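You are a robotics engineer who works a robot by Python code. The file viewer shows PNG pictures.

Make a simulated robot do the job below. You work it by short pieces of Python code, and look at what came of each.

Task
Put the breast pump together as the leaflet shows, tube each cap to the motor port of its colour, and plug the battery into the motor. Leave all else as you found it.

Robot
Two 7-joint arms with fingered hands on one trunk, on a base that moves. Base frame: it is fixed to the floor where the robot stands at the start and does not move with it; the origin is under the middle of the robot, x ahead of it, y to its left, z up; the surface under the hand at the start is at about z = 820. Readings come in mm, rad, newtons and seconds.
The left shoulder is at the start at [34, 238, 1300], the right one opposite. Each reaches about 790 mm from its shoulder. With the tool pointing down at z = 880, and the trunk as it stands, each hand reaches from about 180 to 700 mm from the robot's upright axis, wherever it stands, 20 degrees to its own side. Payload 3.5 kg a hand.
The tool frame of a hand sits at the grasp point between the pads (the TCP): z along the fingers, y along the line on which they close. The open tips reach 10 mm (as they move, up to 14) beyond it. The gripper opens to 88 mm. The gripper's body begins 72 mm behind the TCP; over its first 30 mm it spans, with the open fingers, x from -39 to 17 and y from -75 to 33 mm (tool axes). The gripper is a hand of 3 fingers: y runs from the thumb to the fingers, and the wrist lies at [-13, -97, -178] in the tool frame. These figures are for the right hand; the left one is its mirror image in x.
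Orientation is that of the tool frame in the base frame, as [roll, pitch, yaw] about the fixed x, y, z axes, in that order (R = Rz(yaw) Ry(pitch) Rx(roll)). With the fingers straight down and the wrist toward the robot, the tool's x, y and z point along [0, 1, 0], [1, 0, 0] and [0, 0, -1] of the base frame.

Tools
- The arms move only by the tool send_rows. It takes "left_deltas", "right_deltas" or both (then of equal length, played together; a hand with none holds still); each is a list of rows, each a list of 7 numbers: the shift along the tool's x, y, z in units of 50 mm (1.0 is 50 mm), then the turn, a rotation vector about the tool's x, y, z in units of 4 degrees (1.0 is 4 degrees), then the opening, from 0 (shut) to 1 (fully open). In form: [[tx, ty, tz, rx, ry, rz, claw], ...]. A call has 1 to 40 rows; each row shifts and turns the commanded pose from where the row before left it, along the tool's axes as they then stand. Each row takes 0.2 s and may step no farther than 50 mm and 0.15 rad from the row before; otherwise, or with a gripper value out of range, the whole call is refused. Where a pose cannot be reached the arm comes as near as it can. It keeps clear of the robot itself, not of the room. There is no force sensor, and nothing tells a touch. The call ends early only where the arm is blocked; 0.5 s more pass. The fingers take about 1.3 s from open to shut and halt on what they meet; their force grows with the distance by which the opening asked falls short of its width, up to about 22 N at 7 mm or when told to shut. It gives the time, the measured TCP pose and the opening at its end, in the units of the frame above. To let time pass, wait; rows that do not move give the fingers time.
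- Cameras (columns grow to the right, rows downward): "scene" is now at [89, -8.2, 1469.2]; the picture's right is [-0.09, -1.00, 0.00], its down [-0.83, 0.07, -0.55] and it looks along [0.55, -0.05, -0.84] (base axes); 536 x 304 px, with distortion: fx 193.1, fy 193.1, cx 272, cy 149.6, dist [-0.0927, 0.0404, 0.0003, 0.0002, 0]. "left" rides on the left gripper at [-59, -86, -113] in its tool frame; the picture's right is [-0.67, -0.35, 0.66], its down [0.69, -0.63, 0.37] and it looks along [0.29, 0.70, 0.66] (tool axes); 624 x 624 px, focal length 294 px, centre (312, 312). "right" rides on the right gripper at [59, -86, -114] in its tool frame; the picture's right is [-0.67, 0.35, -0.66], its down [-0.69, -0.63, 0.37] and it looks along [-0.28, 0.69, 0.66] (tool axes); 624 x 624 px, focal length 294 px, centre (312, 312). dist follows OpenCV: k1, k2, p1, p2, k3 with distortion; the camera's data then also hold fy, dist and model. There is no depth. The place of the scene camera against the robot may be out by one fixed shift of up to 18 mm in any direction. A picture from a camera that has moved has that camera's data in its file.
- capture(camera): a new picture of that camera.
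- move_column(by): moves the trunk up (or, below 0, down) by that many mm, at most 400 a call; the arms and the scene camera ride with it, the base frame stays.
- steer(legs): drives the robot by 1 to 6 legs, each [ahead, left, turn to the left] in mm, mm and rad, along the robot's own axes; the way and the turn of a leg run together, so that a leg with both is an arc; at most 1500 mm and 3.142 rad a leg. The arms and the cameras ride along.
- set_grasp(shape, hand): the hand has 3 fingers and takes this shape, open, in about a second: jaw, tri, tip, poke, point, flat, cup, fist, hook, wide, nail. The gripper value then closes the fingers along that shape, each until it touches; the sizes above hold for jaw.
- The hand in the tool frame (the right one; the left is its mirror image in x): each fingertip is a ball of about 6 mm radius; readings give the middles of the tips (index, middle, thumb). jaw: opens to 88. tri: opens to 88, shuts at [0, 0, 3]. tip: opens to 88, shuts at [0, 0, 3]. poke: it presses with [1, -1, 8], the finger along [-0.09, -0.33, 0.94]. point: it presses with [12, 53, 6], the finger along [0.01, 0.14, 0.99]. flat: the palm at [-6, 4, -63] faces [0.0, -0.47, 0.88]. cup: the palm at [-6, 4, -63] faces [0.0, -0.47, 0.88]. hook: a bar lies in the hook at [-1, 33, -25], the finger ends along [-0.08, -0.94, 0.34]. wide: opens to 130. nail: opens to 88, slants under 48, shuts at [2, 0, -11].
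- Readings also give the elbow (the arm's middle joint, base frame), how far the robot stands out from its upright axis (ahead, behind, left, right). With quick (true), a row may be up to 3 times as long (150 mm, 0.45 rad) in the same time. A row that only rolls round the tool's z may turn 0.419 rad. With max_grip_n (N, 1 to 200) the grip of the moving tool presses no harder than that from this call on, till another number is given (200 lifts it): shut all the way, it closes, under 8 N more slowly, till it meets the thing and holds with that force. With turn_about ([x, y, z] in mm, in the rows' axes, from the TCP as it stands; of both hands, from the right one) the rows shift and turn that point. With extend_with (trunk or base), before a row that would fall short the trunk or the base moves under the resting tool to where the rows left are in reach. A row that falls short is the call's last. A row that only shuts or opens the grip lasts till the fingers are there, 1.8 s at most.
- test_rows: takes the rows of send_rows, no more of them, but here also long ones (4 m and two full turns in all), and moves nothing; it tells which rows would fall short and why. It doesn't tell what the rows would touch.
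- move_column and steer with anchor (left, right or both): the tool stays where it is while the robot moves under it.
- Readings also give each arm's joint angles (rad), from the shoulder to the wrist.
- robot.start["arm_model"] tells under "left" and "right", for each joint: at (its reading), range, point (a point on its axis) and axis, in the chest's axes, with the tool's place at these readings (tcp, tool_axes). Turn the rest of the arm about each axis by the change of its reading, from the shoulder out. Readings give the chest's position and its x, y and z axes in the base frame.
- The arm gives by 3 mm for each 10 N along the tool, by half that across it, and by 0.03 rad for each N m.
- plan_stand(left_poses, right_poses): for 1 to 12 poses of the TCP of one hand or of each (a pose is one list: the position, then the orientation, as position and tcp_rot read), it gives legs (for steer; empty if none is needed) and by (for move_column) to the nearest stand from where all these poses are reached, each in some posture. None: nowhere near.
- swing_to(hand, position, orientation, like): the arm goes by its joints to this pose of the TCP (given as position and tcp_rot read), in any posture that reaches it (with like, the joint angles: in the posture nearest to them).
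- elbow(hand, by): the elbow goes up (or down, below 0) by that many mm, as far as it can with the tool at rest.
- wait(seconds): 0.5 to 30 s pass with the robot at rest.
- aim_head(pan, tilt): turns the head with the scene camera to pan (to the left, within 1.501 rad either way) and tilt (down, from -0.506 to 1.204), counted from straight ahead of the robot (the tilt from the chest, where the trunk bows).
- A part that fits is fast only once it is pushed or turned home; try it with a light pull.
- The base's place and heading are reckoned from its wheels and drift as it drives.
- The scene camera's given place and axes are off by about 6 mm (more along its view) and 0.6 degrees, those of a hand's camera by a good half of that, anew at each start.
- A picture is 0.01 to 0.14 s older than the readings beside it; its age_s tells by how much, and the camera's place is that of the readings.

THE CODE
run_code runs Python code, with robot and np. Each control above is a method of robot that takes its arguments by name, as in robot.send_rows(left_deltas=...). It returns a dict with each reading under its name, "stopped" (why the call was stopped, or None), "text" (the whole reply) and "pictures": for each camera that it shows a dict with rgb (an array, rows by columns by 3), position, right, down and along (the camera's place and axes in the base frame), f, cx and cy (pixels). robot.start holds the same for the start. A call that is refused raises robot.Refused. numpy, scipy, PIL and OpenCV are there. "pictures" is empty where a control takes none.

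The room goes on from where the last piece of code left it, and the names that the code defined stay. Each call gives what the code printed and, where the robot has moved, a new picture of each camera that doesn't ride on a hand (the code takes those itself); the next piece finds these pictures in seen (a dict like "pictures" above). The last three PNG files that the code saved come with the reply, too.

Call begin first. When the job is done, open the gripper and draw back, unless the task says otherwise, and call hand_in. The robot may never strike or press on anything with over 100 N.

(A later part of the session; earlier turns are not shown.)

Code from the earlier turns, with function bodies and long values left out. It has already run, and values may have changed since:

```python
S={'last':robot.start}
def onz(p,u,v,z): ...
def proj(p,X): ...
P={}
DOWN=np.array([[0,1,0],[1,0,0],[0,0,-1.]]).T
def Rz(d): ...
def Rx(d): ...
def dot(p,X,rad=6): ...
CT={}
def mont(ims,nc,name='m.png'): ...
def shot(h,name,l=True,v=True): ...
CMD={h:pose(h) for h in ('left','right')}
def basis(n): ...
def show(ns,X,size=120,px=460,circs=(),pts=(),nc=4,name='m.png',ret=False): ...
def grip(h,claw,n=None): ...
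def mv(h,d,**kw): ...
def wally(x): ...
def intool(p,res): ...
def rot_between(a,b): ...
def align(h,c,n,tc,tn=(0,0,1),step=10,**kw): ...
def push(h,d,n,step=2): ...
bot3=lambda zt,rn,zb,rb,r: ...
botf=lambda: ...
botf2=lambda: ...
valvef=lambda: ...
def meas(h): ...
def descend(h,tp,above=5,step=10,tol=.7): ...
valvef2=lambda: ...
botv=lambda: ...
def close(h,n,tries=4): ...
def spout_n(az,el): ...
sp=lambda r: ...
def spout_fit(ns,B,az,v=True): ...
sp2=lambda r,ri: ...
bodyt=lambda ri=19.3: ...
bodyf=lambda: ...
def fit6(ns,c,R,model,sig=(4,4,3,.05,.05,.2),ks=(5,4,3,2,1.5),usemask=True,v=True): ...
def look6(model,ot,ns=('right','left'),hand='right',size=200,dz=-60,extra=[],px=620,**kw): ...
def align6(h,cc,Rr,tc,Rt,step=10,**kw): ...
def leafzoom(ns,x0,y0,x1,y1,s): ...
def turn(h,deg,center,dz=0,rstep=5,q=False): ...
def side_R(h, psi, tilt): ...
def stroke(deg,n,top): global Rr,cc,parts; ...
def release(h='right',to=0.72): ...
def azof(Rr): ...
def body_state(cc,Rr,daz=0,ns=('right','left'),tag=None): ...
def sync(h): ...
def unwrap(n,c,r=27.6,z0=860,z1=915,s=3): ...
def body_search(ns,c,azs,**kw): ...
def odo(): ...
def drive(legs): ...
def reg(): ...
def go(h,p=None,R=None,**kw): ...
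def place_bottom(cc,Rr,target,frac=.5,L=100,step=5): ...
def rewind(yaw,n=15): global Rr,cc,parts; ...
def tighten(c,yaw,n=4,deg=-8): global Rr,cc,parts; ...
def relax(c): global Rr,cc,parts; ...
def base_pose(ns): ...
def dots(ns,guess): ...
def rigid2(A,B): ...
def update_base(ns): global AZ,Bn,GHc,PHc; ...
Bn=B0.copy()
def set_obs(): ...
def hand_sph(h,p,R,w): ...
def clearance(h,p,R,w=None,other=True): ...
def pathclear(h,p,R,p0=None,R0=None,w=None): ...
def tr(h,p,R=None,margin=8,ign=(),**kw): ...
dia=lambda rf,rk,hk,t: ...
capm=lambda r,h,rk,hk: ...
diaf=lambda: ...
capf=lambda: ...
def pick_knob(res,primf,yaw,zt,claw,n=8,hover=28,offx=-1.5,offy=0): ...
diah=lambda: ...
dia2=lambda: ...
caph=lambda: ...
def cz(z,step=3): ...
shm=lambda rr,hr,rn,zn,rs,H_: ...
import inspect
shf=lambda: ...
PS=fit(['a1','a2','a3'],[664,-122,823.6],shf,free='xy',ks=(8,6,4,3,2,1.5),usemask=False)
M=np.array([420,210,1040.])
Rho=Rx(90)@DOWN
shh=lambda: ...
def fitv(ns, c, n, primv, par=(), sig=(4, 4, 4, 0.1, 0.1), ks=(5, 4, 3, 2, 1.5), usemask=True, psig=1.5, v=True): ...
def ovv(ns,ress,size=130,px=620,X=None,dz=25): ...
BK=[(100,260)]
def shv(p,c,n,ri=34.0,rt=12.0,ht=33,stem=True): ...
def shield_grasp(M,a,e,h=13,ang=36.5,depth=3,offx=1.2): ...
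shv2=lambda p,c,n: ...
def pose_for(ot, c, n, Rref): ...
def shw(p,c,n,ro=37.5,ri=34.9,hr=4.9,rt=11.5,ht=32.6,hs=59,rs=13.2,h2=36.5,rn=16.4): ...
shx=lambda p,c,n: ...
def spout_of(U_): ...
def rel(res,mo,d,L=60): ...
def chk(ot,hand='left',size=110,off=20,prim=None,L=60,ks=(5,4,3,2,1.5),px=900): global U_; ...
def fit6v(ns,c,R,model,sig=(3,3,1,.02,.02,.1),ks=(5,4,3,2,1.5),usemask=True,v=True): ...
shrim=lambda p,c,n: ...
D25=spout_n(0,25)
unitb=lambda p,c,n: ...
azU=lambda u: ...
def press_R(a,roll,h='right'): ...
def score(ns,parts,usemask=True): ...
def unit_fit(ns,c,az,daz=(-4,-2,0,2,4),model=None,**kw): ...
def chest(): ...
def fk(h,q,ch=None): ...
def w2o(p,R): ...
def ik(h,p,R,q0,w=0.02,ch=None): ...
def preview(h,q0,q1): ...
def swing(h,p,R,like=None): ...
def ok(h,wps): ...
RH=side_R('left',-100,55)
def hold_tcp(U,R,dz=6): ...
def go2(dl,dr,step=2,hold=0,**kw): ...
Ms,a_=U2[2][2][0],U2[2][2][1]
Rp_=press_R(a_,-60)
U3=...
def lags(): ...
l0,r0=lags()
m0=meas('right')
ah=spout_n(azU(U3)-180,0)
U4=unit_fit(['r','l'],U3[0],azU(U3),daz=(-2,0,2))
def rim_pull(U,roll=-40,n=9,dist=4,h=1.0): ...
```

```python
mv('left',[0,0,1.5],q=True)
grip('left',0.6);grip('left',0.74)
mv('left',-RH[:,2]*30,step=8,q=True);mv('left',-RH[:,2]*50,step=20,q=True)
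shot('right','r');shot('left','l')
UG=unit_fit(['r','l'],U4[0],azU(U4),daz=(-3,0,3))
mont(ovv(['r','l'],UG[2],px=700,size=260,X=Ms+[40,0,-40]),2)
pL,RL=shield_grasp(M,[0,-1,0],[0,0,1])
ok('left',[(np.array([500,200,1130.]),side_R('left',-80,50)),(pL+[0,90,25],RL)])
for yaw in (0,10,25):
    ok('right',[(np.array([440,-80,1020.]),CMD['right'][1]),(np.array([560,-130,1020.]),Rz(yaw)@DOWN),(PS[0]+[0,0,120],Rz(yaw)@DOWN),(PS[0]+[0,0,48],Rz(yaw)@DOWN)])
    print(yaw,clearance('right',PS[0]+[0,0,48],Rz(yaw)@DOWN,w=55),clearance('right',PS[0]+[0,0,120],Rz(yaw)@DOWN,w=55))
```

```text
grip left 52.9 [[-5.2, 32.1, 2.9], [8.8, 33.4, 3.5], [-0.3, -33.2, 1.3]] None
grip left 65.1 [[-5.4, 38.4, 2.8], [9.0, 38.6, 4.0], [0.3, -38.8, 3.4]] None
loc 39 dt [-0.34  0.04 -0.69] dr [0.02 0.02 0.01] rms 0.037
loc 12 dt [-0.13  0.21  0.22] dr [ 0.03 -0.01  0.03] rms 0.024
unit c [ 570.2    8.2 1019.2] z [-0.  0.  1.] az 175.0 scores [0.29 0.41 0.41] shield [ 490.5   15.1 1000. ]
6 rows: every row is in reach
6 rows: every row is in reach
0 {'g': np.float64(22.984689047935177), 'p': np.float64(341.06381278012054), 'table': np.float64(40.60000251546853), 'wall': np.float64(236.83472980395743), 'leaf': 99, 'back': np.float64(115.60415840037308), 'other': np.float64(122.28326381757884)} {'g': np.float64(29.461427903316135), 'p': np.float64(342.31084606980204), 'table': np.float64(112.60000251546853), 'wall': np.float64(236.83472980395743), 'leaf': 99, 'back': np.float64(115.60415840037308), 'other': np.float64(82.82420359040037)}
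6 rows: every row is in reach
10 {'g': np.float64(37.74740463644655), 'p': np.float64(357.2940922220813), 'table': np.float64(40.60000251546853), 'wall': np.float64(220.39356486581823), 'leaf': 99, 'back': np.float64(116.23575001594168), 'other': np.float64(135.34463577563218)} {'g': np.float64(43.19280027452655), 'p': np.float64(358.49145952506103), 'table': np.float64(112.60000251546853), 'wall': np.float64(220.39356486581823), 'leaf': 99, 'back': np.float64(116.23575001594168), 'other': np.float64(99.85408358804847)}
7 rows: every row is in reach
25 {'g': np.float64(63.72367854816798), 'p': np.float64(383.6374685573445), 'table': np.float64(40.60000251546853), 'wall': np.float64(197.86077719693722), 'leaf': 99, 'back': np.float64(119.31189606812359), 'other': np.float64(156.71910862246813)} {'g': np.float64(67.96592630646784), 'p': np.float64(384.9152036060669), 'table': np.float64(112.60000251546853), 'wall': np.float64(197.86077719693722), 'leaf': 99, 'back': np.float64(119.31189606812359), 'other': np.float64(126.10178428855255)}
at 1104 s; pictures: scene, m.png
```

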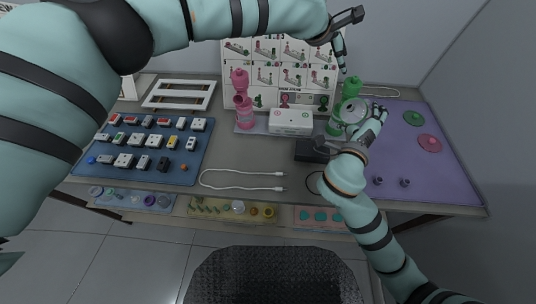

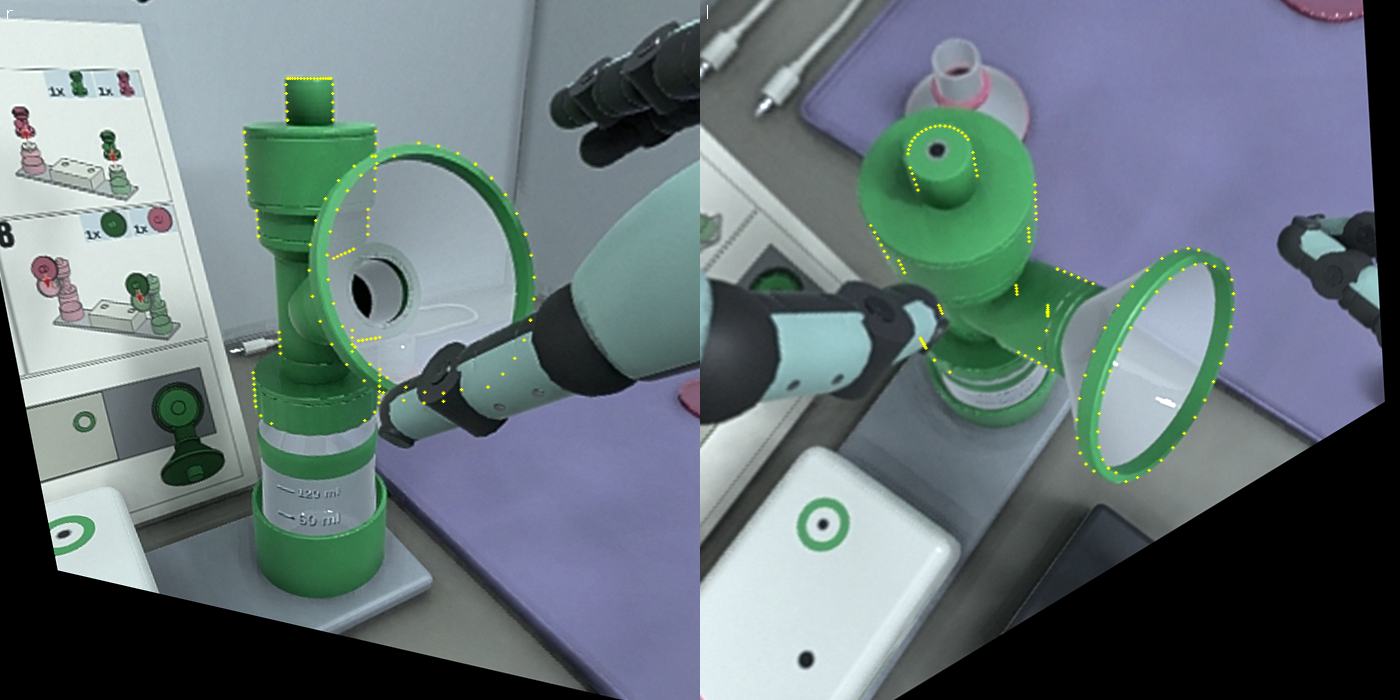

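```python
tr('left',[500,200,1130.],side_R('left',-80,50),q=True)
tr('left',pL+[0,90,25],RL,claw=0.5)
tr('right',[440,-80,1020.],q=True,claw=0.6)
tr('right',[560,-140,1020.],Rz(20)@DOWN)
r,w=pick_knob(PS,shf,20,47.5,0.6,n=12,hover=30)
mv('right',[0,0,15],step=8,q=True);mv('right',[0,-15,60],step=25,q=True)
tr('right',[420,-150,1030],q=True)
tr('right',[405,-20,1040],Rx(45)@Rz(10)@DOWN,rstep=8,q=True,margin=15)
tr('right',M+[0,-52,0],Rho,rstep=8)
shot('right','r');shot('left','l')
t,R=P['r']['best']
def fit_search(ns,c,n,primv,dc=((0,0,0),),dn=((0,0,0),),**kw):
    o=[fitv(ns,np.array(c)+a,np.array(n)+b,primv,v=False,**kw) for a in dc for b in dn];sc=[score(ns,[u]) for u in o];u=o[int(np.argmax(sc))]
    print('best c',np.round(u[0],1),'n',np.round(u[1],3),'scores',np.round(sc,2));return u
res=fit_search(['r','l'],t+R@np.array([-1.5,-2,51.]),R@np.array([0,0,-1.]),shx,dc=((0,0,0),(0,0,-3),(0,3,0),(0,-3,0)),ks=(4,3,2,1.5));print(intool(P['r'],res))
mont(ovv(['r','l'],res,px=700),2)
```

```text
left [ 419.1  290.1 1094.5] err [ 0.3  0.7 -0.5] [-0.2  0.3  0. ] w 44.6 elb [226.3, 698.8, 1127.5] t 1109.9
elbow near wall [117.7, -298.6, 1137.4]
elbow [112.7, -286.4, 1093.1] None
right [ 560.7 -138.3 1022.9] err [0.7 1.7 2.9] [-0.  -0.1  0.3] w 53.6 elb [200.8, -266.0, 1148.2] t 1118.8
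settle right [ 0.8 -1.4  0.3] cmd-off [-1.5 -2.9 -2.6]
fit c [ 669.74 -122.56  823.6 ] n [ 0. -0.  1.] par [] med 0.26 109
intool [-0.97  0.11 77.55]
descend err [ 0.3 -1.1  0.1]
grip right 19.4 [[4.9, 13.4, 3.5], [-9.1, 13.0, 2.8], [-0.4, -18.3, 2.2]] None
closed right 19.4 [[4.9, 13.4, 3.5], [-9.1, 13.0, 2.8], [-0.4, -18.3, 2.2]]
elbow near wall [105.5, -308.3, 1192.2]
elbow [110.6, -303.4, 1146.8] None
elbow near wall [68.2, -303.6, 1132.1]
elbow [81.0, -285.1, 1075.9] None
right [ 420.9  160.  1040.1] err [0.9 2.  0.1] [-0.2 -0.1  0.2] w 18.8 elb [76.4, -100.4, 910.9] t 1139.3
loc 99 dt [-0.96  0.08 -0.56] dr [-0.02  0.1   0.09] rms 0.03
loc 68 dt [-0.84  0.63 -0.16] dr [ 0.04 -0.03 -0.01] rms 0.03
best c [ 417.4  205.9 1037.3] n [ 0.01 -1.    0.01] scores [0.26 0.25 0.23 0.26]
(array([-1.73, -2.61, 47.1 ]), array([ 0.01,  0.  , -1.  ]))
at 1139 s; pictures: scene, m.png
```

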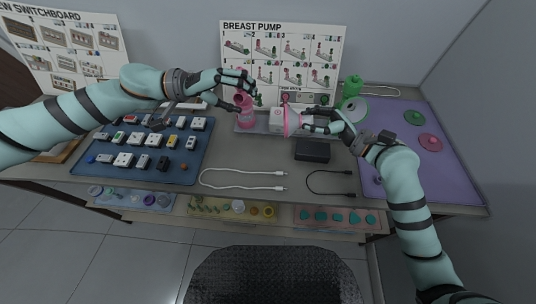

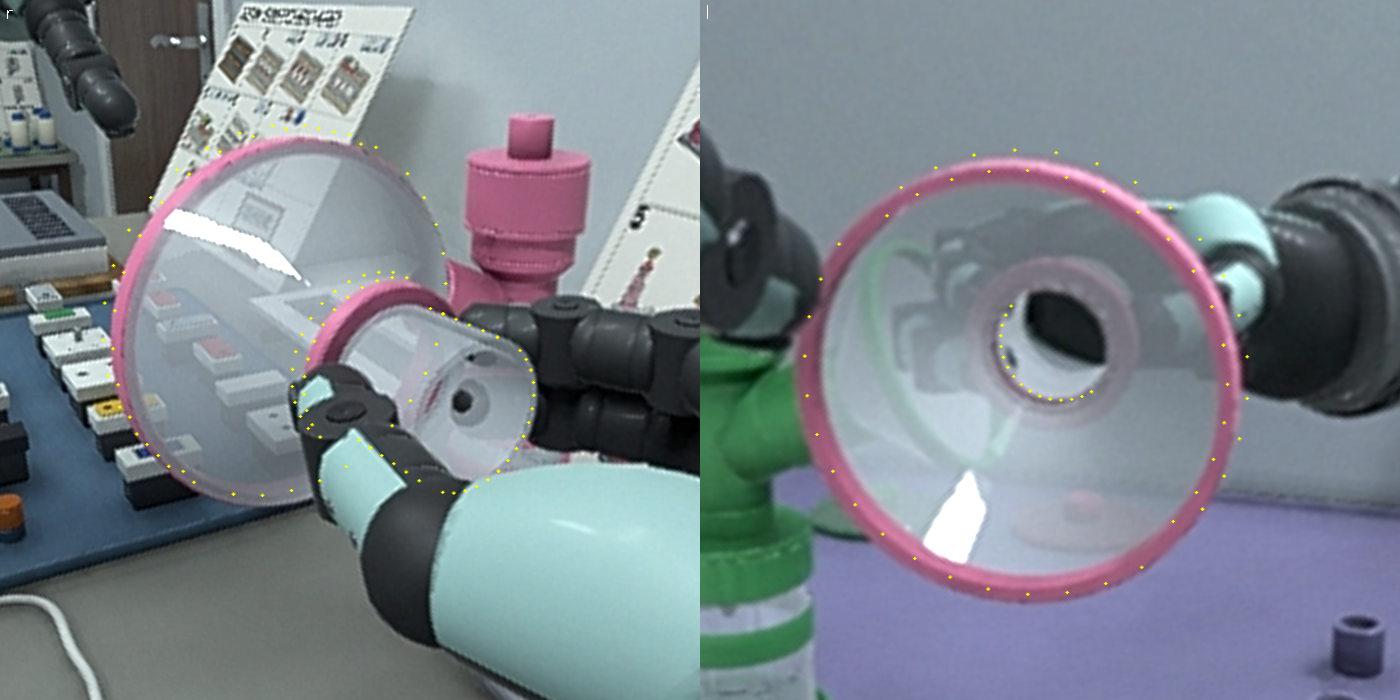

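```python
res=fit_search(['r','l'],res[0]+[1.3,0,-1.8],res[1],shx,dc=((0,0,0),(0,1.5,0),(0,-1.5,0)),dn=((0,0,0.02),(0,0,.06)),ks=(2,1.5,1.5));print(intool(P['r'],res))
mont(ovv(['r','l'],res,px=500),2,'a.png')
pL,RL=shield_grasp(res[0]+[0,0,-1],res[1],[0,0,1])
off=np.array([0.3,-.5,0])
go('left',pL+off-RL[:,2]*35,RL,claw=0.42,q=True)
go('left',pL+off,RL,step=15)
shot('right','r');shot('left','l')
print('left at',P['l']['best'][0]-pL)
res2=fit_search(['r','l'],res[0],res[1],shx,dc=((0,0,0),(0,0,-2)),dn=((0,0,0),(0,0,.04)),ks=(3,2,1.5));print(intool(P['r'],res2))
pL2,_=shield_grasp(res2[0],res2[1],[0,0,1]);print(pL2-P['l']['best'][0])
mont(ovv(['r','l'],res2,px=700,size=150,dz=10),2)
```

```text
best c [ 418.7  203.6 1035.1] n [ 0.01 -1.    0.04] scores [0.27 0.27 0.26 0.26 0.32 0.3 ]
(array([-3.87, -1.31, 44.78]), array([ 0.04, -0.  , -1.  ]))
left [ 419.2  194.1 1064.8] err [1.3 0.3 0.3] [0.3 0.1 0. ] w 35.5 elb [266.4, 638.3, 1087.2] t 1141.9
loc 97 dt [ 0.31 -1.19 -0.06] dr [-0.01  0.05  0.03] rms 0.039
loc 42 dt [-0.16 -0.1   0.25] dr [ 0.   -0.02  0.  ] rms 0.038
left at [ 1.41  0.01 -1.26]
best c [ 418.8  204.3 1035.2] n [ 0.01 -1.    0.01] scores [0.26 0.21 0.27 0.27]
(array([-3.17, -1.1 , 46.35]), array([ 0.  ,  0.01, -1.  ]))
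[-1.27 -0.4   1.94]
at 1142 s; pictures: scene, a.png, m.png
```

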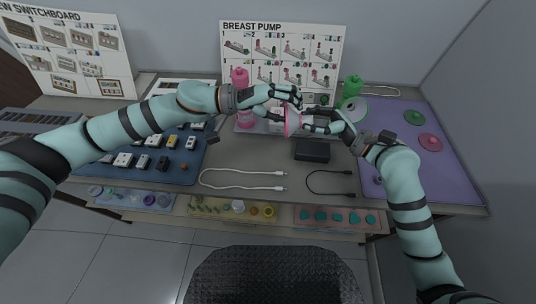

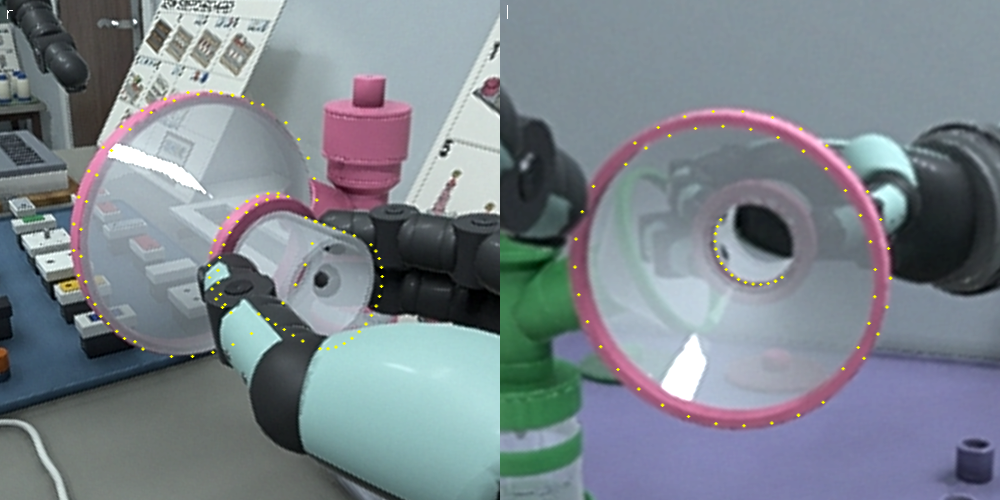

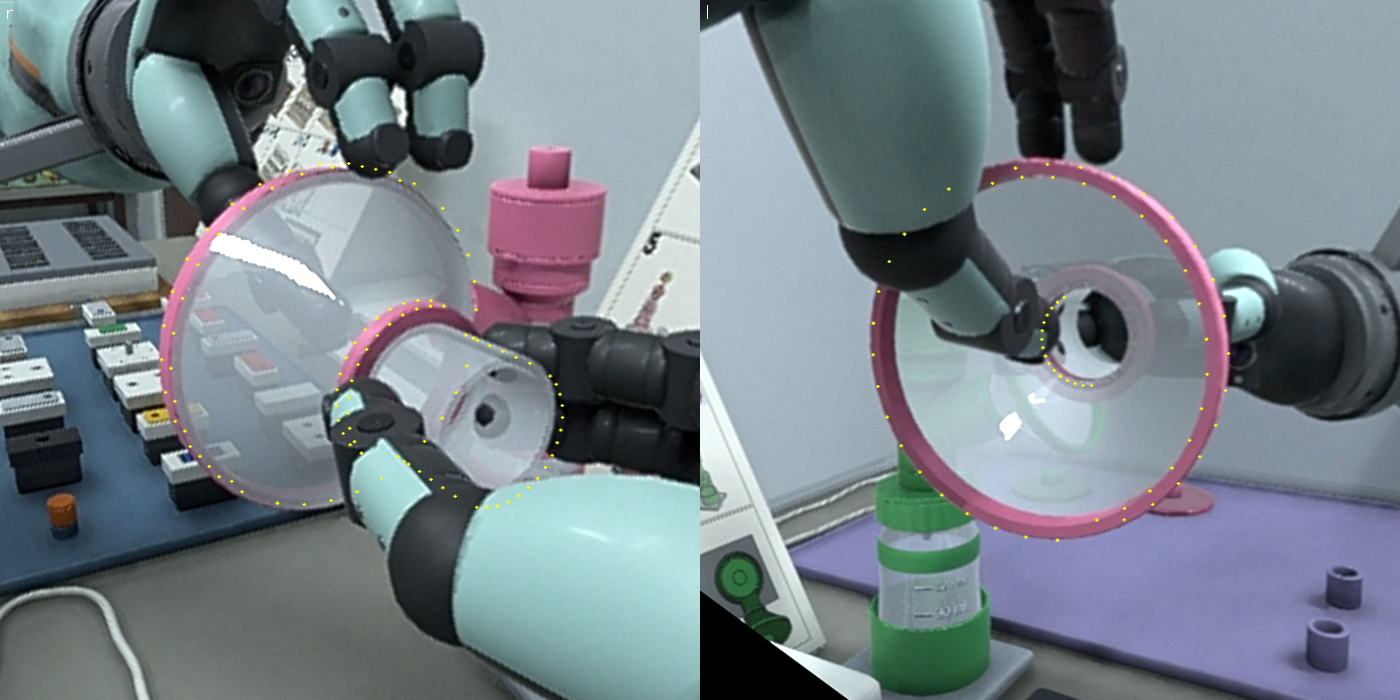

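```python
mv('left',[-1.2,-0.4,1.0],q=True)
grip('left',0,14)
shot('right','r',l=False);shot('left','l',l=False)
mont(show(['r','l'],res2[0]+res2[1]*10,size=150,px=600,ret=True),2)
UP0=np.array([596.9,325.7,1018.8]);dP=spout_n(176.5,25);mouthP=UP0+[0,0,-34.3]+spout_n(176.5,0)*47
poP=np.array([450,235,1035.]);RoP=Rz(5)@Rho
print(clearance('right',poP,RoP,w=50))
```

```text
grip left 0.1 [[-5.0, 4.9, 2.4], [10.9, 3.6, 3.7], [-0.4, -4.8, 2.6]] None
{'g': np.float64(59.12650958954451), 'p': np.float64(98.169321090681), 'table': np.float64(149.0), 'wall': np.float64(409.5617927003265), 'leaf': np.float64(238.39248693283963), 'back': np.float64(353.497258756548), 'other': np.float64(7.105868283721307)}
at 1145 s; pictures: scene, m.png
```

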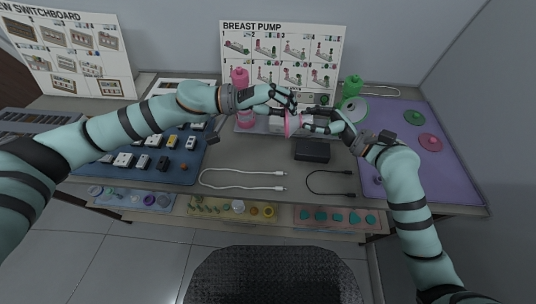

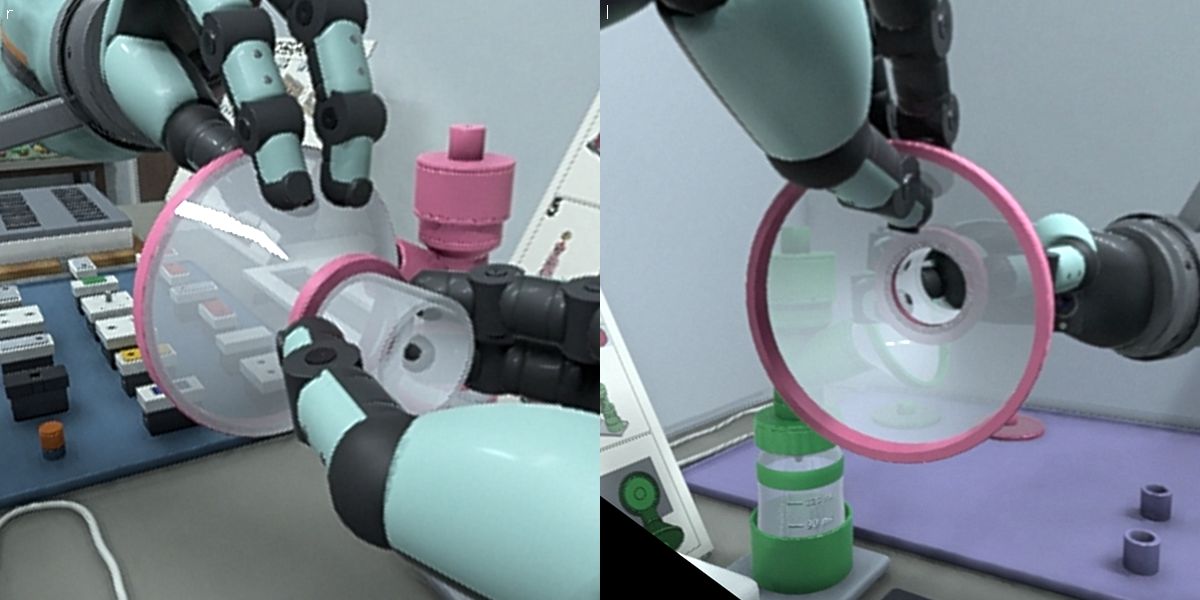

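```python
grip('right',0.55)
mv('right',[0,-45,0],step=20,q=True)
shot('right','r',l=False);shot('left','l',l=False)
res3=fit_search(['r','l'],res2[0],res2[1],shx,dc=((0,0,0),(0,0,-3),(-2,2,0),(2,2,0)),dn=((0,0,0),(0,0,.08),(0,0,-.08)),ks=(4,3,2,1.5));OTl=intool(P['l'],res3);print(OTl)
mont(ovv(['r','l'],res3,px=500,size=150,dz=10),2,'a.png')
_,RI=shield_grasp(mouthP+dP*37,-dP,spout_n(86.5,0))
p1,R1=pose_for(OTl,mouthP+dP*(60+22),-dP,RI)
if ok('left',[(p1+[-25,0,15],R1),(p1,R1),(p1-dP*48,R1)]):
    tr('left',p1+[-25,0,15],R1,rstep=8,q=True)
    go('left',p1,R1,step=20)
    if ok('right',[(poP+[-10,-15,0],RoP)]): tr('right',poP+[-10,-15,0],RoP)
    shot('right','r');shot('left','l')
    t,R=P['l']['best'];e1=np.array([0,1,0.]);e2=np.cross(-dP,e1)
    res=fit_search(['r','l'],t+R@OTl[0],R@OTl[1],shx,dc=((0,0,0),dP*3),dn=((0,0,0),e1*.1,-e1*.1,e2*.08,-e2*.08),ks=(5,4,3,2,1.5));OTl2=intool(P['l'],res);print(OTl2,S['last']['left_joint angles'])
    SPM=[((0,0,0),(0,0,1),unitb),(np.array([47,0,-34.3]),D25,[('c',0,16.2,BK),('c',0,14.2,'all'),('s',-18,-2,16.2,6)])]
    U_=unit_fit(['r','l'],UP0,176.5,daz=(-3,0,3),model=SPM,ks=(3,2,1.5));rel(res,*spout_of(U_))
    mont(ovv(['r','l'],[res]+U_[2],px=900,size=170,X=mouthP+dP*25),2)
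```

```text
grip right 48.0 [[4.8, 30.3, 3.9], [-9.1, 30.9, 3.0], [-0.4, -31.1, 2.4]] None
best c [ 417.3  204.9 1035.2] n [ 0.08 -1.    0.04] scores [0.23 0.25 0.22 0.17 0.23 0.14 0.24 0.22 0.24 0.23 0.25 0.17]
(array([  0.33, -31.14,   7.03]), array([0.07, 0.6 , 0.8 ]))
7 rows: every row is in reach
left [ 492.4  361.4 1015.7] err [2.5 0.  0.9] [ 0.2 -0.3 -0.3] w 0.1 elb [96.8, 519.2, 904.6] t 1153.5
1 rows: every row is in reach
right [ 440.9  220.4 1034. ] err [ 0.9  0.4 -1. ] [-0.3  0.1  0. ] w 48.0 elb [114.5, -66.4, 907.3] t 1155.1
loc 94 dt [ 0.43 -0.09 -0.84] dr [-0.18  0.13  0.16] rms 0.027
loc 117 dt [-0.56  0.69 -0.83] dr [ 0.06 -0.1   0.18] rms 0.03
best c [ 476.2  333.1 1016.9] n [ 0.92 -0.07 -0.38] scores [0.36 0.36 0.23 0.36 0.36 0.36 0.35 0.3  0.35 0.29]
(array([  2.32, -30.21,   7.46]), array([0.04, 0.59, 0.81])) [0.194, 0.206, -0.312, 2.293, 0.197, -1.396, 2.361]
unit c [ 596.7  325.5 1019.2] z [-0.01 -0.    1.  ] az 174.5 scores [0.28 0.28 0.26] shield [550.1 330.1 984.7]
tip: depth -20.6 left -3.2 up 0.7 | axis left 0.7 up 2.2 deg
at 1155 s; pictures: scene, a.png, m.png
```

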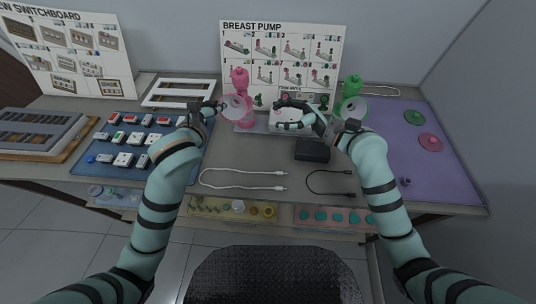

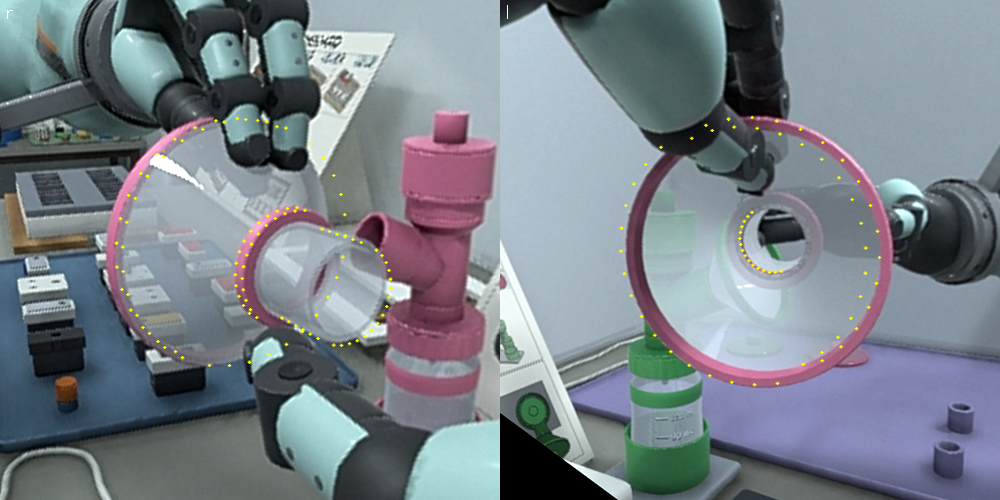

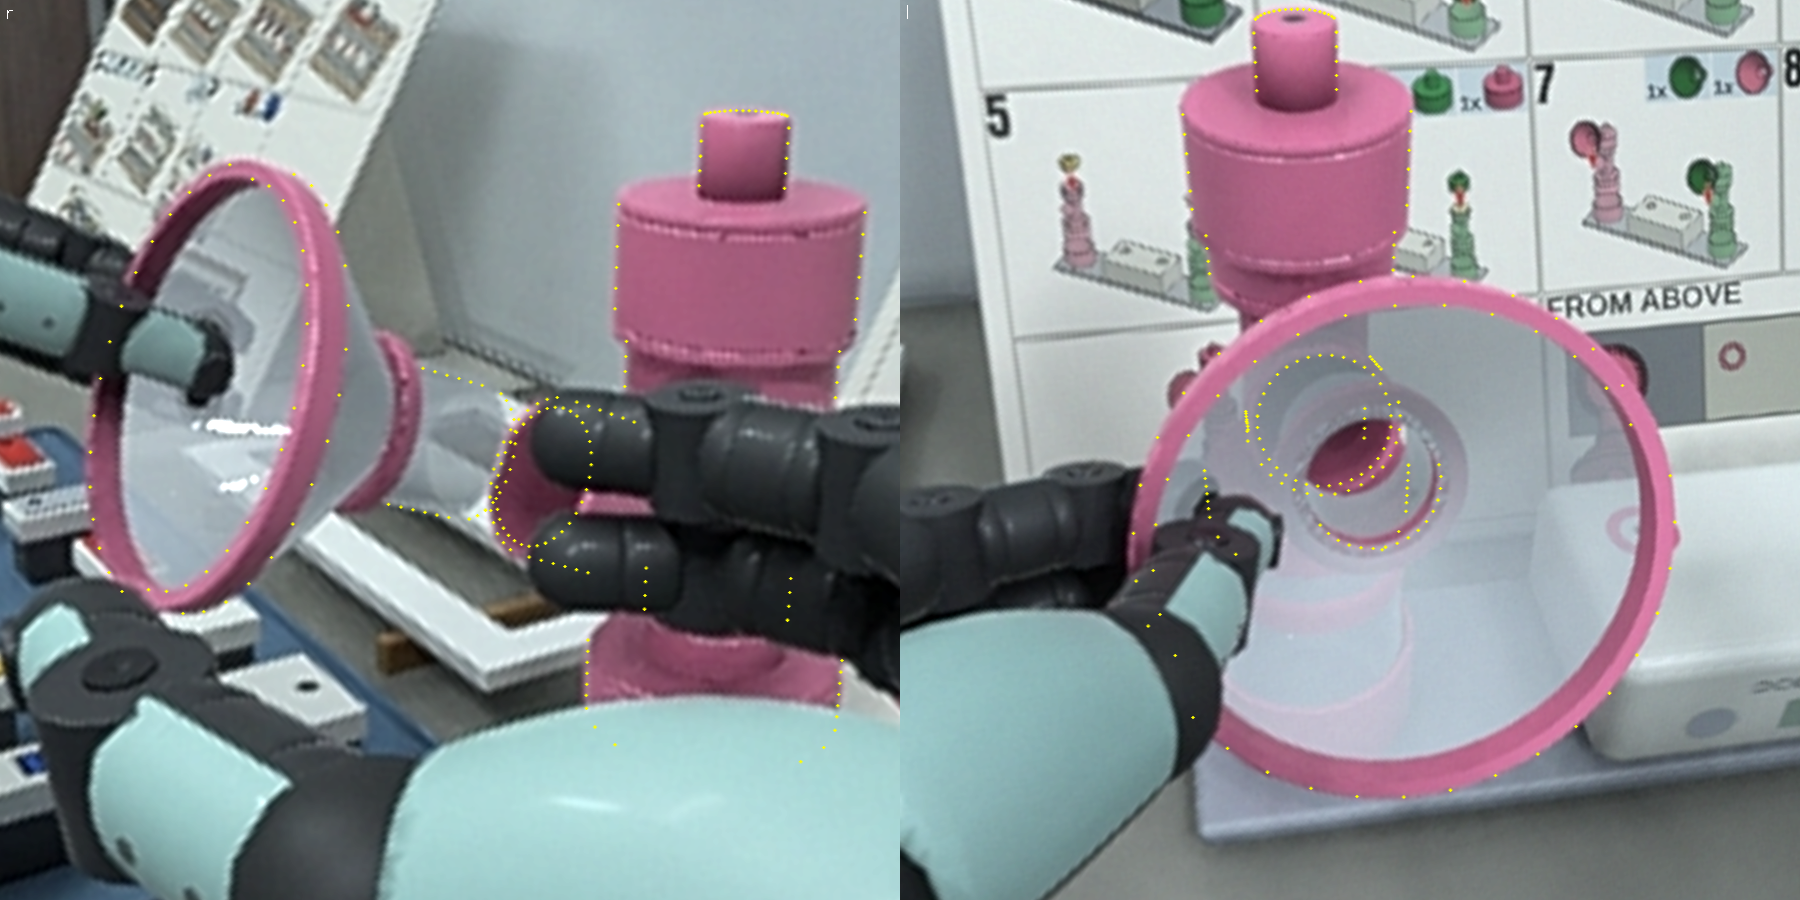

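```python
pr_,Rr_=CMD['right'];cp=pr_+Rr_@CT['right'][0];Rn=Rx(-20)@Rr_;pn=cp+[10,25,-25]-Rn@CT['right'][0];print(pn,clearance('right',pn,Rn))
tr('right',pn,Rn)
mo,d=spout_of(U_)
align('left',res[0],res[1],mo+d*(60+7),-d,step=12)
def chk(ot,hand='left',size=110,off=20,prim=None,L=60,ks=(4,3,2,1.5),px=900,daz=(-2,0,2),model=None):
    global U_
    shot('right','r');shot('left','l')
    t,R=P[hand[0]]['best'];n=R@ot[1];e1,e2,_=basis(n)
    res=fit_search(['r','l'],t+R@ot[0],n,prim or shx,dn=((0,0,0),e1*.05,-e1*.05,e2*.05,-e2*.05),ks=ks);o=intool(P[hand[0]],res);print(o,S['last'][hand+'_fingertips'])
    U_=unit_fit(['r','l'],U_[0],azU(U_),daz=daz,model=model or SPM,ks=(3,2,1.5))
    mo,d=spout_of(U_);rel(res,mo,d,L)
    mont(ovv(['r','l'],[res]+U_[2],px=px,size=size,X=mo+d*off),2)
    return res,o
res,OTl3=chk(OTl2,size=140)
```

```text
[450.   217.93 972.37] {'g': np.float64(49.52628530859634), 'p': np.float64(103.42740327475656), 'table': np.float64(133.30717274062056), 'wall': np.float64(399.25122268943807), 'leaf': np.float64(211.75082618746723), 'back': np.float64(353.01719126158315), 'other': np.float64(120.9140939019806)}
right [450.1 220.3 972.3] err [ 0.1  2.4 -0.1] [-0.2 -0.2  0.3] w 48.0 elb [132.1, -85.6, 918.6] t 1156.9
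left [ 503.6  363.3 1008.8] err [ 0.2 -0.7 -1.2] [ 0.2  0.1 -0.3] w 0.1 elb [110.7, 521.7, 908.4] t 1157.8
loc 114 dt [-0.47 -0.2  -0.9 ] dr [-0.13  0.12  0.14] rms 0.032
loc 113 dt [-1.53  0.04 -1.34] dr [ 0.07 -0.04  0.17] rms 0.022
best c [ 489.   335.8 1013.2] n [ 0.9  -0.06 -0.42] scores [0.49 0.49 0.5  0.5  0.5 ]
(array([  1.67, -30.72,   6.86]), array([0.04, 0.61, 0.79])) [[-3.8, 5.2, 2.3], [10.1, 5.7, 3.7], [1.8, -3.5, 2.0]]
unit c [ 596.9  325.3 1018.9] z [0.01 0.   1.  ] az 173.8 scores [0.47 0.47 0.47] shield [549.9 330.3 984.8]
tip: depth -7.5 left 1.2 up -0.4 | axis left 2.3 up 0.1 deg
at 1158 s; pictures: scene, m.png
```

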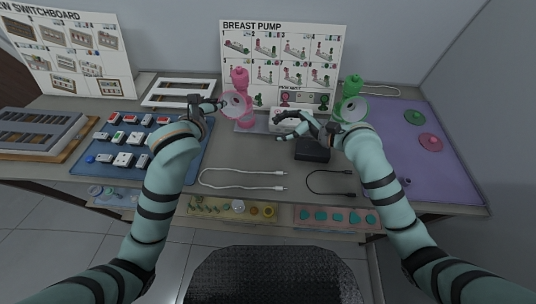

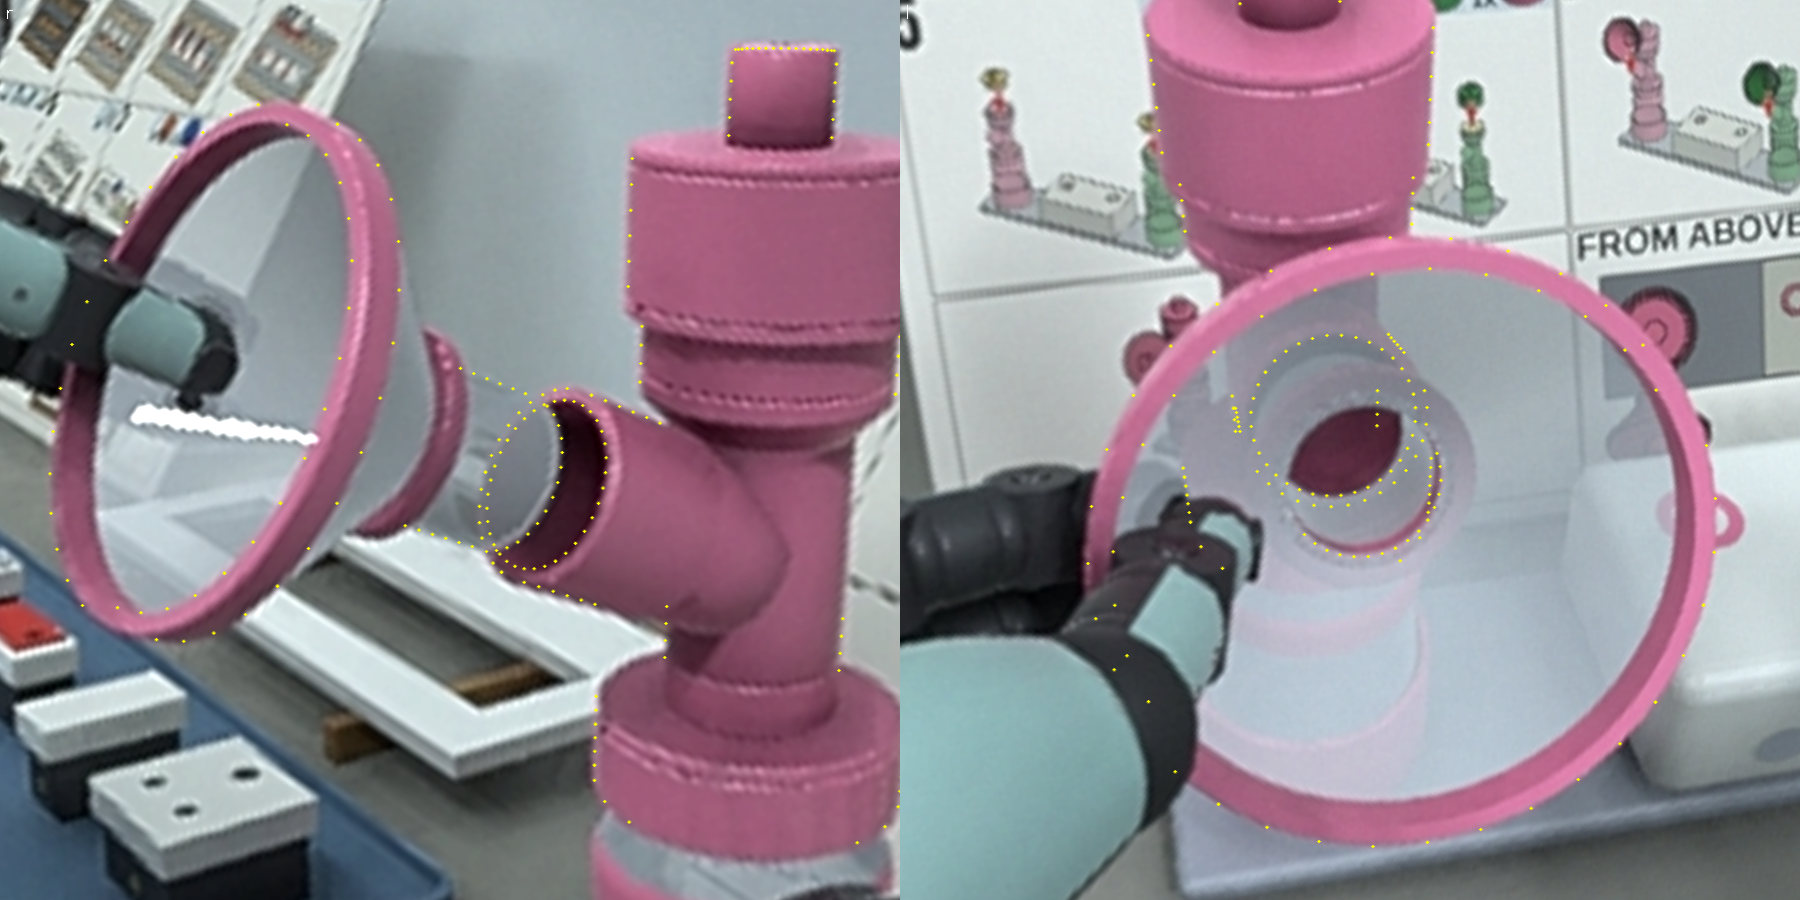

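```python
d=spout_n(175,25);mo=U_[0]+[0,0,-34.2]+spout_n(175,0)*47
align('left',res[0],res[1],mo+d*(60+3),-d,step=5,q=True)
mv('left',-d*10,step=3)
res,OTl3=chk(OTl3,size=140,off=10)
```

```text
left [ 518.3  363.  1004.5] err [1.2 1.5 0.8] [ 0.2 -0.2 -0.1] w 0.1 elb [118.8, 524.6, 910.0] t 1159.6
loc 114 dt [-0.61 -0.21 -0.87] dr [-0.13  0.12  0.14] rms 0.03
loc 109 dt [-2.57  0.89 -1.47] dr [ 0.13 -0.08  0.12] rms 0.025
best c [ 504.8  333.5 1007.7] n [ 0.88 -0.06 -0.47] scores [0.23 0.23 0.23 0.22 0.27]
(array([ -0.28, -30.02,   8.99]), array([0.09, 0.62, 0.78])) [[-3.7, 6.1, 3.4], [9.8, 3.9, 2.8], [0.1, -2.5, 1.0]]
unit c [ 596.4  325.2 1018.7] z [0.01 0.   1.  ] az 175.0 scores [0.42 0.42 0.42] shield [549.4 329.2 984.6]
tip: depth 9.6 left 1.8 up -1.0 | axis left 1.3 up -2.7 deg
at 1160 s; pictures: scene, m.png
```

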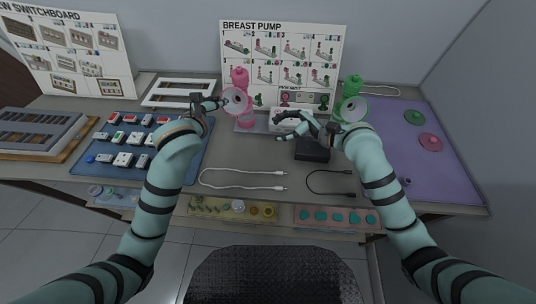

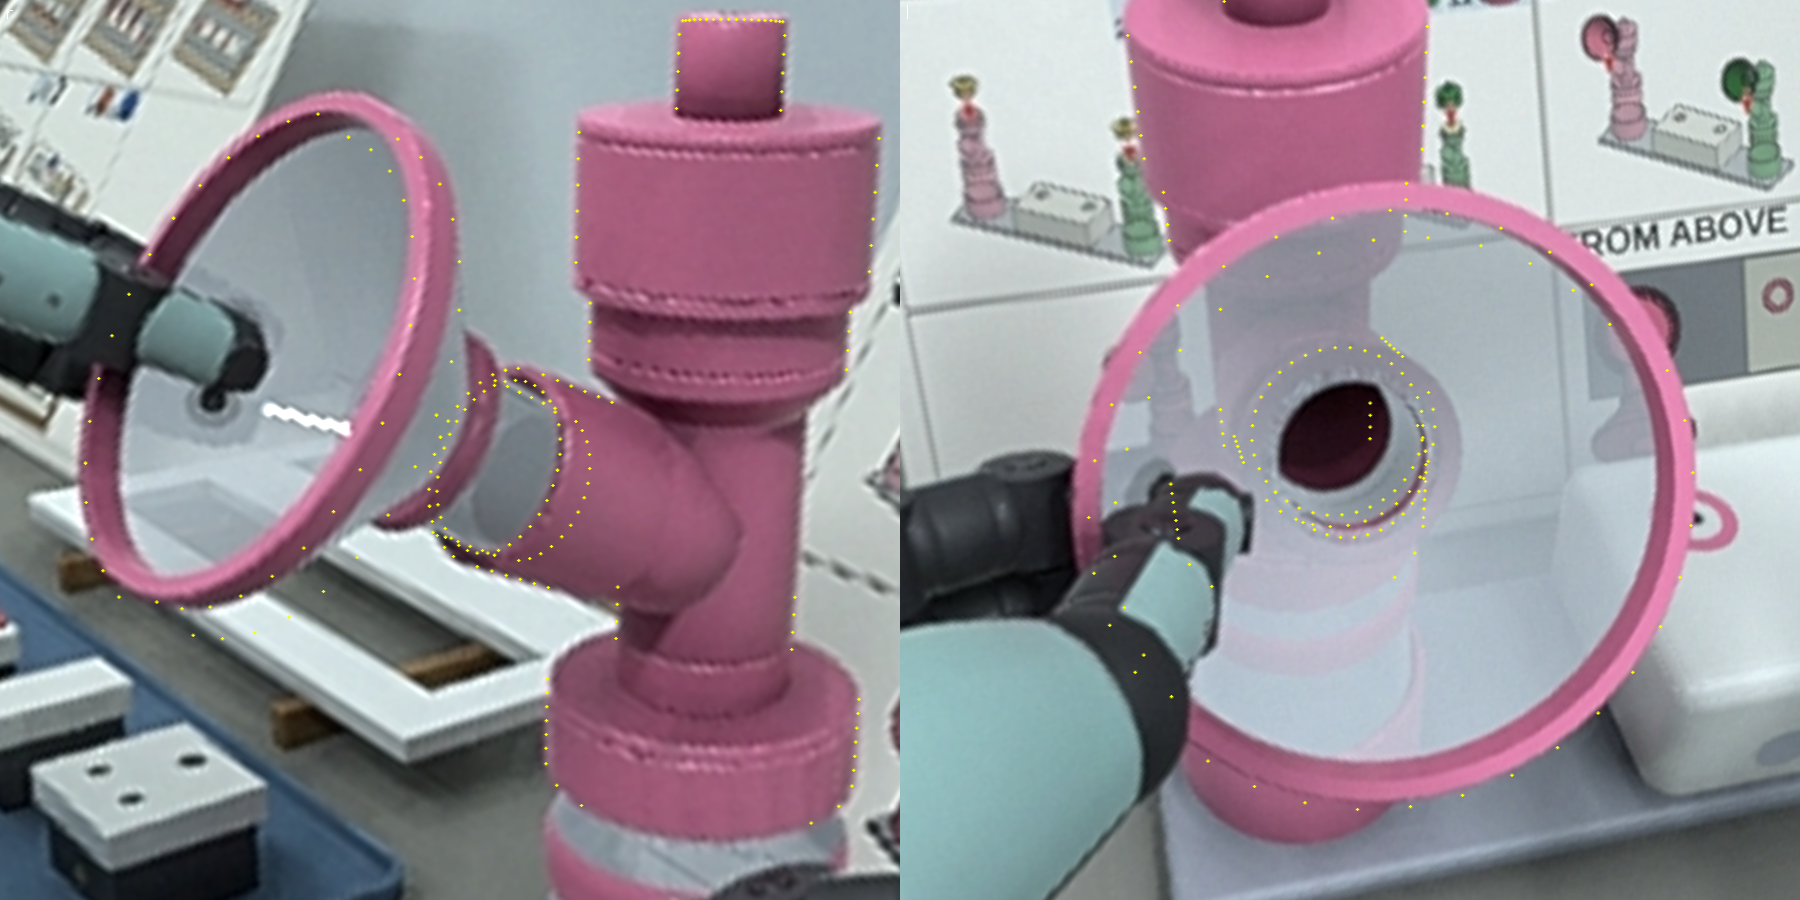

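```python
e2=np.cross(-d,spout_n(85,0))
res=fit_search(['r','l'],res[0]+e2*3,res[1],shx,dc=((0,0,0),e2*1.5,-d*2),dn=((0,0,0),-e2*.05,-e2*.1),ks=(3,2,1.5));OTl3=intool(P['l'],res);print(OTl3);rel(res,*spout_of(U_))
mont(ovv(['r','l'],[res]+U_[2][1:],px=900,size=120,X=mo+d*25),2)
```

```text
best c [ 506.1  333.7 1011.3] n [ 0.83 -0.06 -0.56] scores [0.29 0.32 0.34 0.3  0.33 0.33 0.25 0.31 0.35]
(array([ -4.08, -29.97,   8.66]), array([0.2 , 0.6 , 0.77]))
tip: depth 8.5 left 1.4 up -3.6 | axis left 0.7 up -8.8 deg
at 1160 s; pictures: m.png
```

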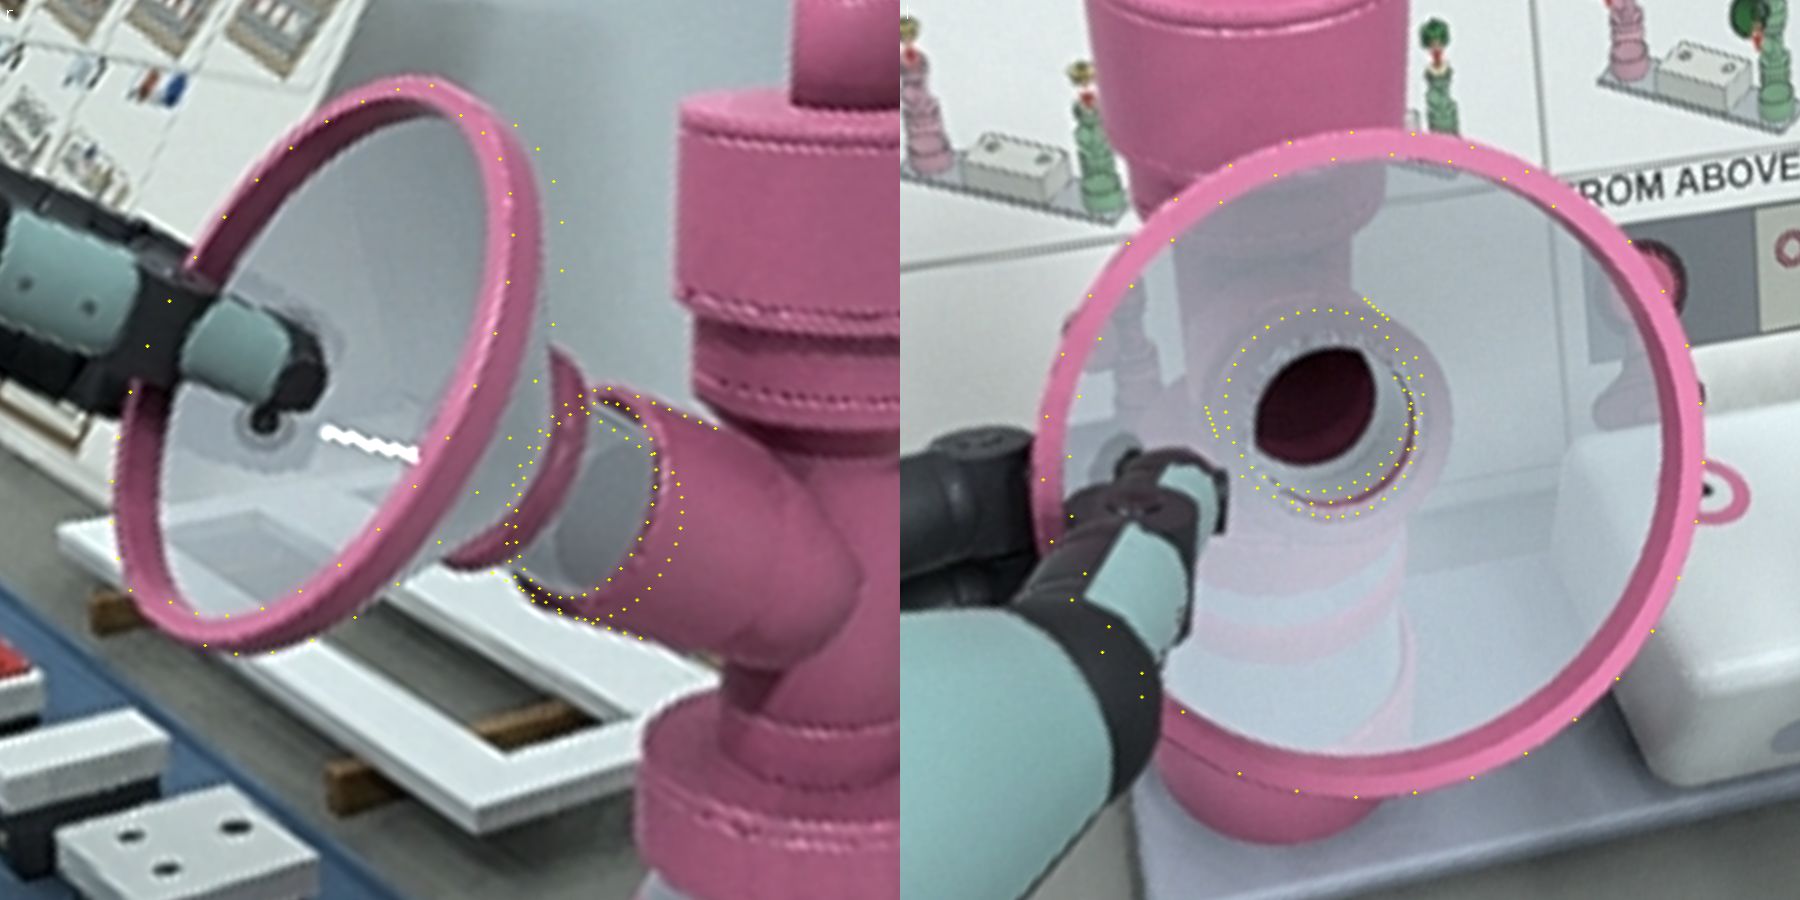

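```python
e1=spout_n(85,0)
mv('left',-e2*4.0-e1*0.8,step=2,q=True)
mv('left',-d*11,step=3)
t,R=P['l']['best']
shot('right','r');shot('left','l')
U_=unit_fit(['r','l'],U_[0],azU(U_),daz=(-2,0,2),model=SPM[:1]+[(SPM[1][0],D25,[('s',-18,-2,16.2,6)])],ks=(3,2,1.5),sig=(2,2,1,.02,.02,.01))
res=fit_search(['r','l'],mo+d*41,-d,shrim,dc=((0,0,0),e2*2,-e2*2,d*3,-d*3),dn=((0,0,0),-e2*.05),ks=(3,2,1.5));OTl3=intool(P['l'],res);print(OTl3);rel(res,*spout_of(U_))
mont(ovv(['r','l'],[res]+U_[2],px=900,size=130,X=mo+d*15),2)
```

```text
left [526.9 359.  996.3] err [ 1.6 -0.9  0.8] [ 0.2 -0.2 -0.2] w 0.1 elb [121.1, 524.7, 912.1] t 1161.6
loc 114 dt [-0.57 -0.26 -0.85] dr [-0.13  0.12  0.13] rms 0.033
loc 107 dt [-1.46  0.3  -0.28] dr [ 0.12 -0.05  0.05] rms 0.025
unit c [ 595.9  324.6 1018.5] z [ 0. -0.  1.] az 175.8 scores [0.52 0.53 0.53] shield [549.  328.2 984.3]
best c [ 511.6  332.9 1002.5] n [ 0.9  -0.09 -0.43] scores [0.53 0.51 0.28 0.32 0.32 0.44 0.53 0.52 0.43 0.31]
(array([ -2.38, -30.28,   6.77]), array([0.05, 0.59, 0.8 ]))
tip: depth 18.1 left 0.4 up -0.1 | axis left -1.6 up -0.6 deg
at 1162 s; pictures: scene, m.png
```

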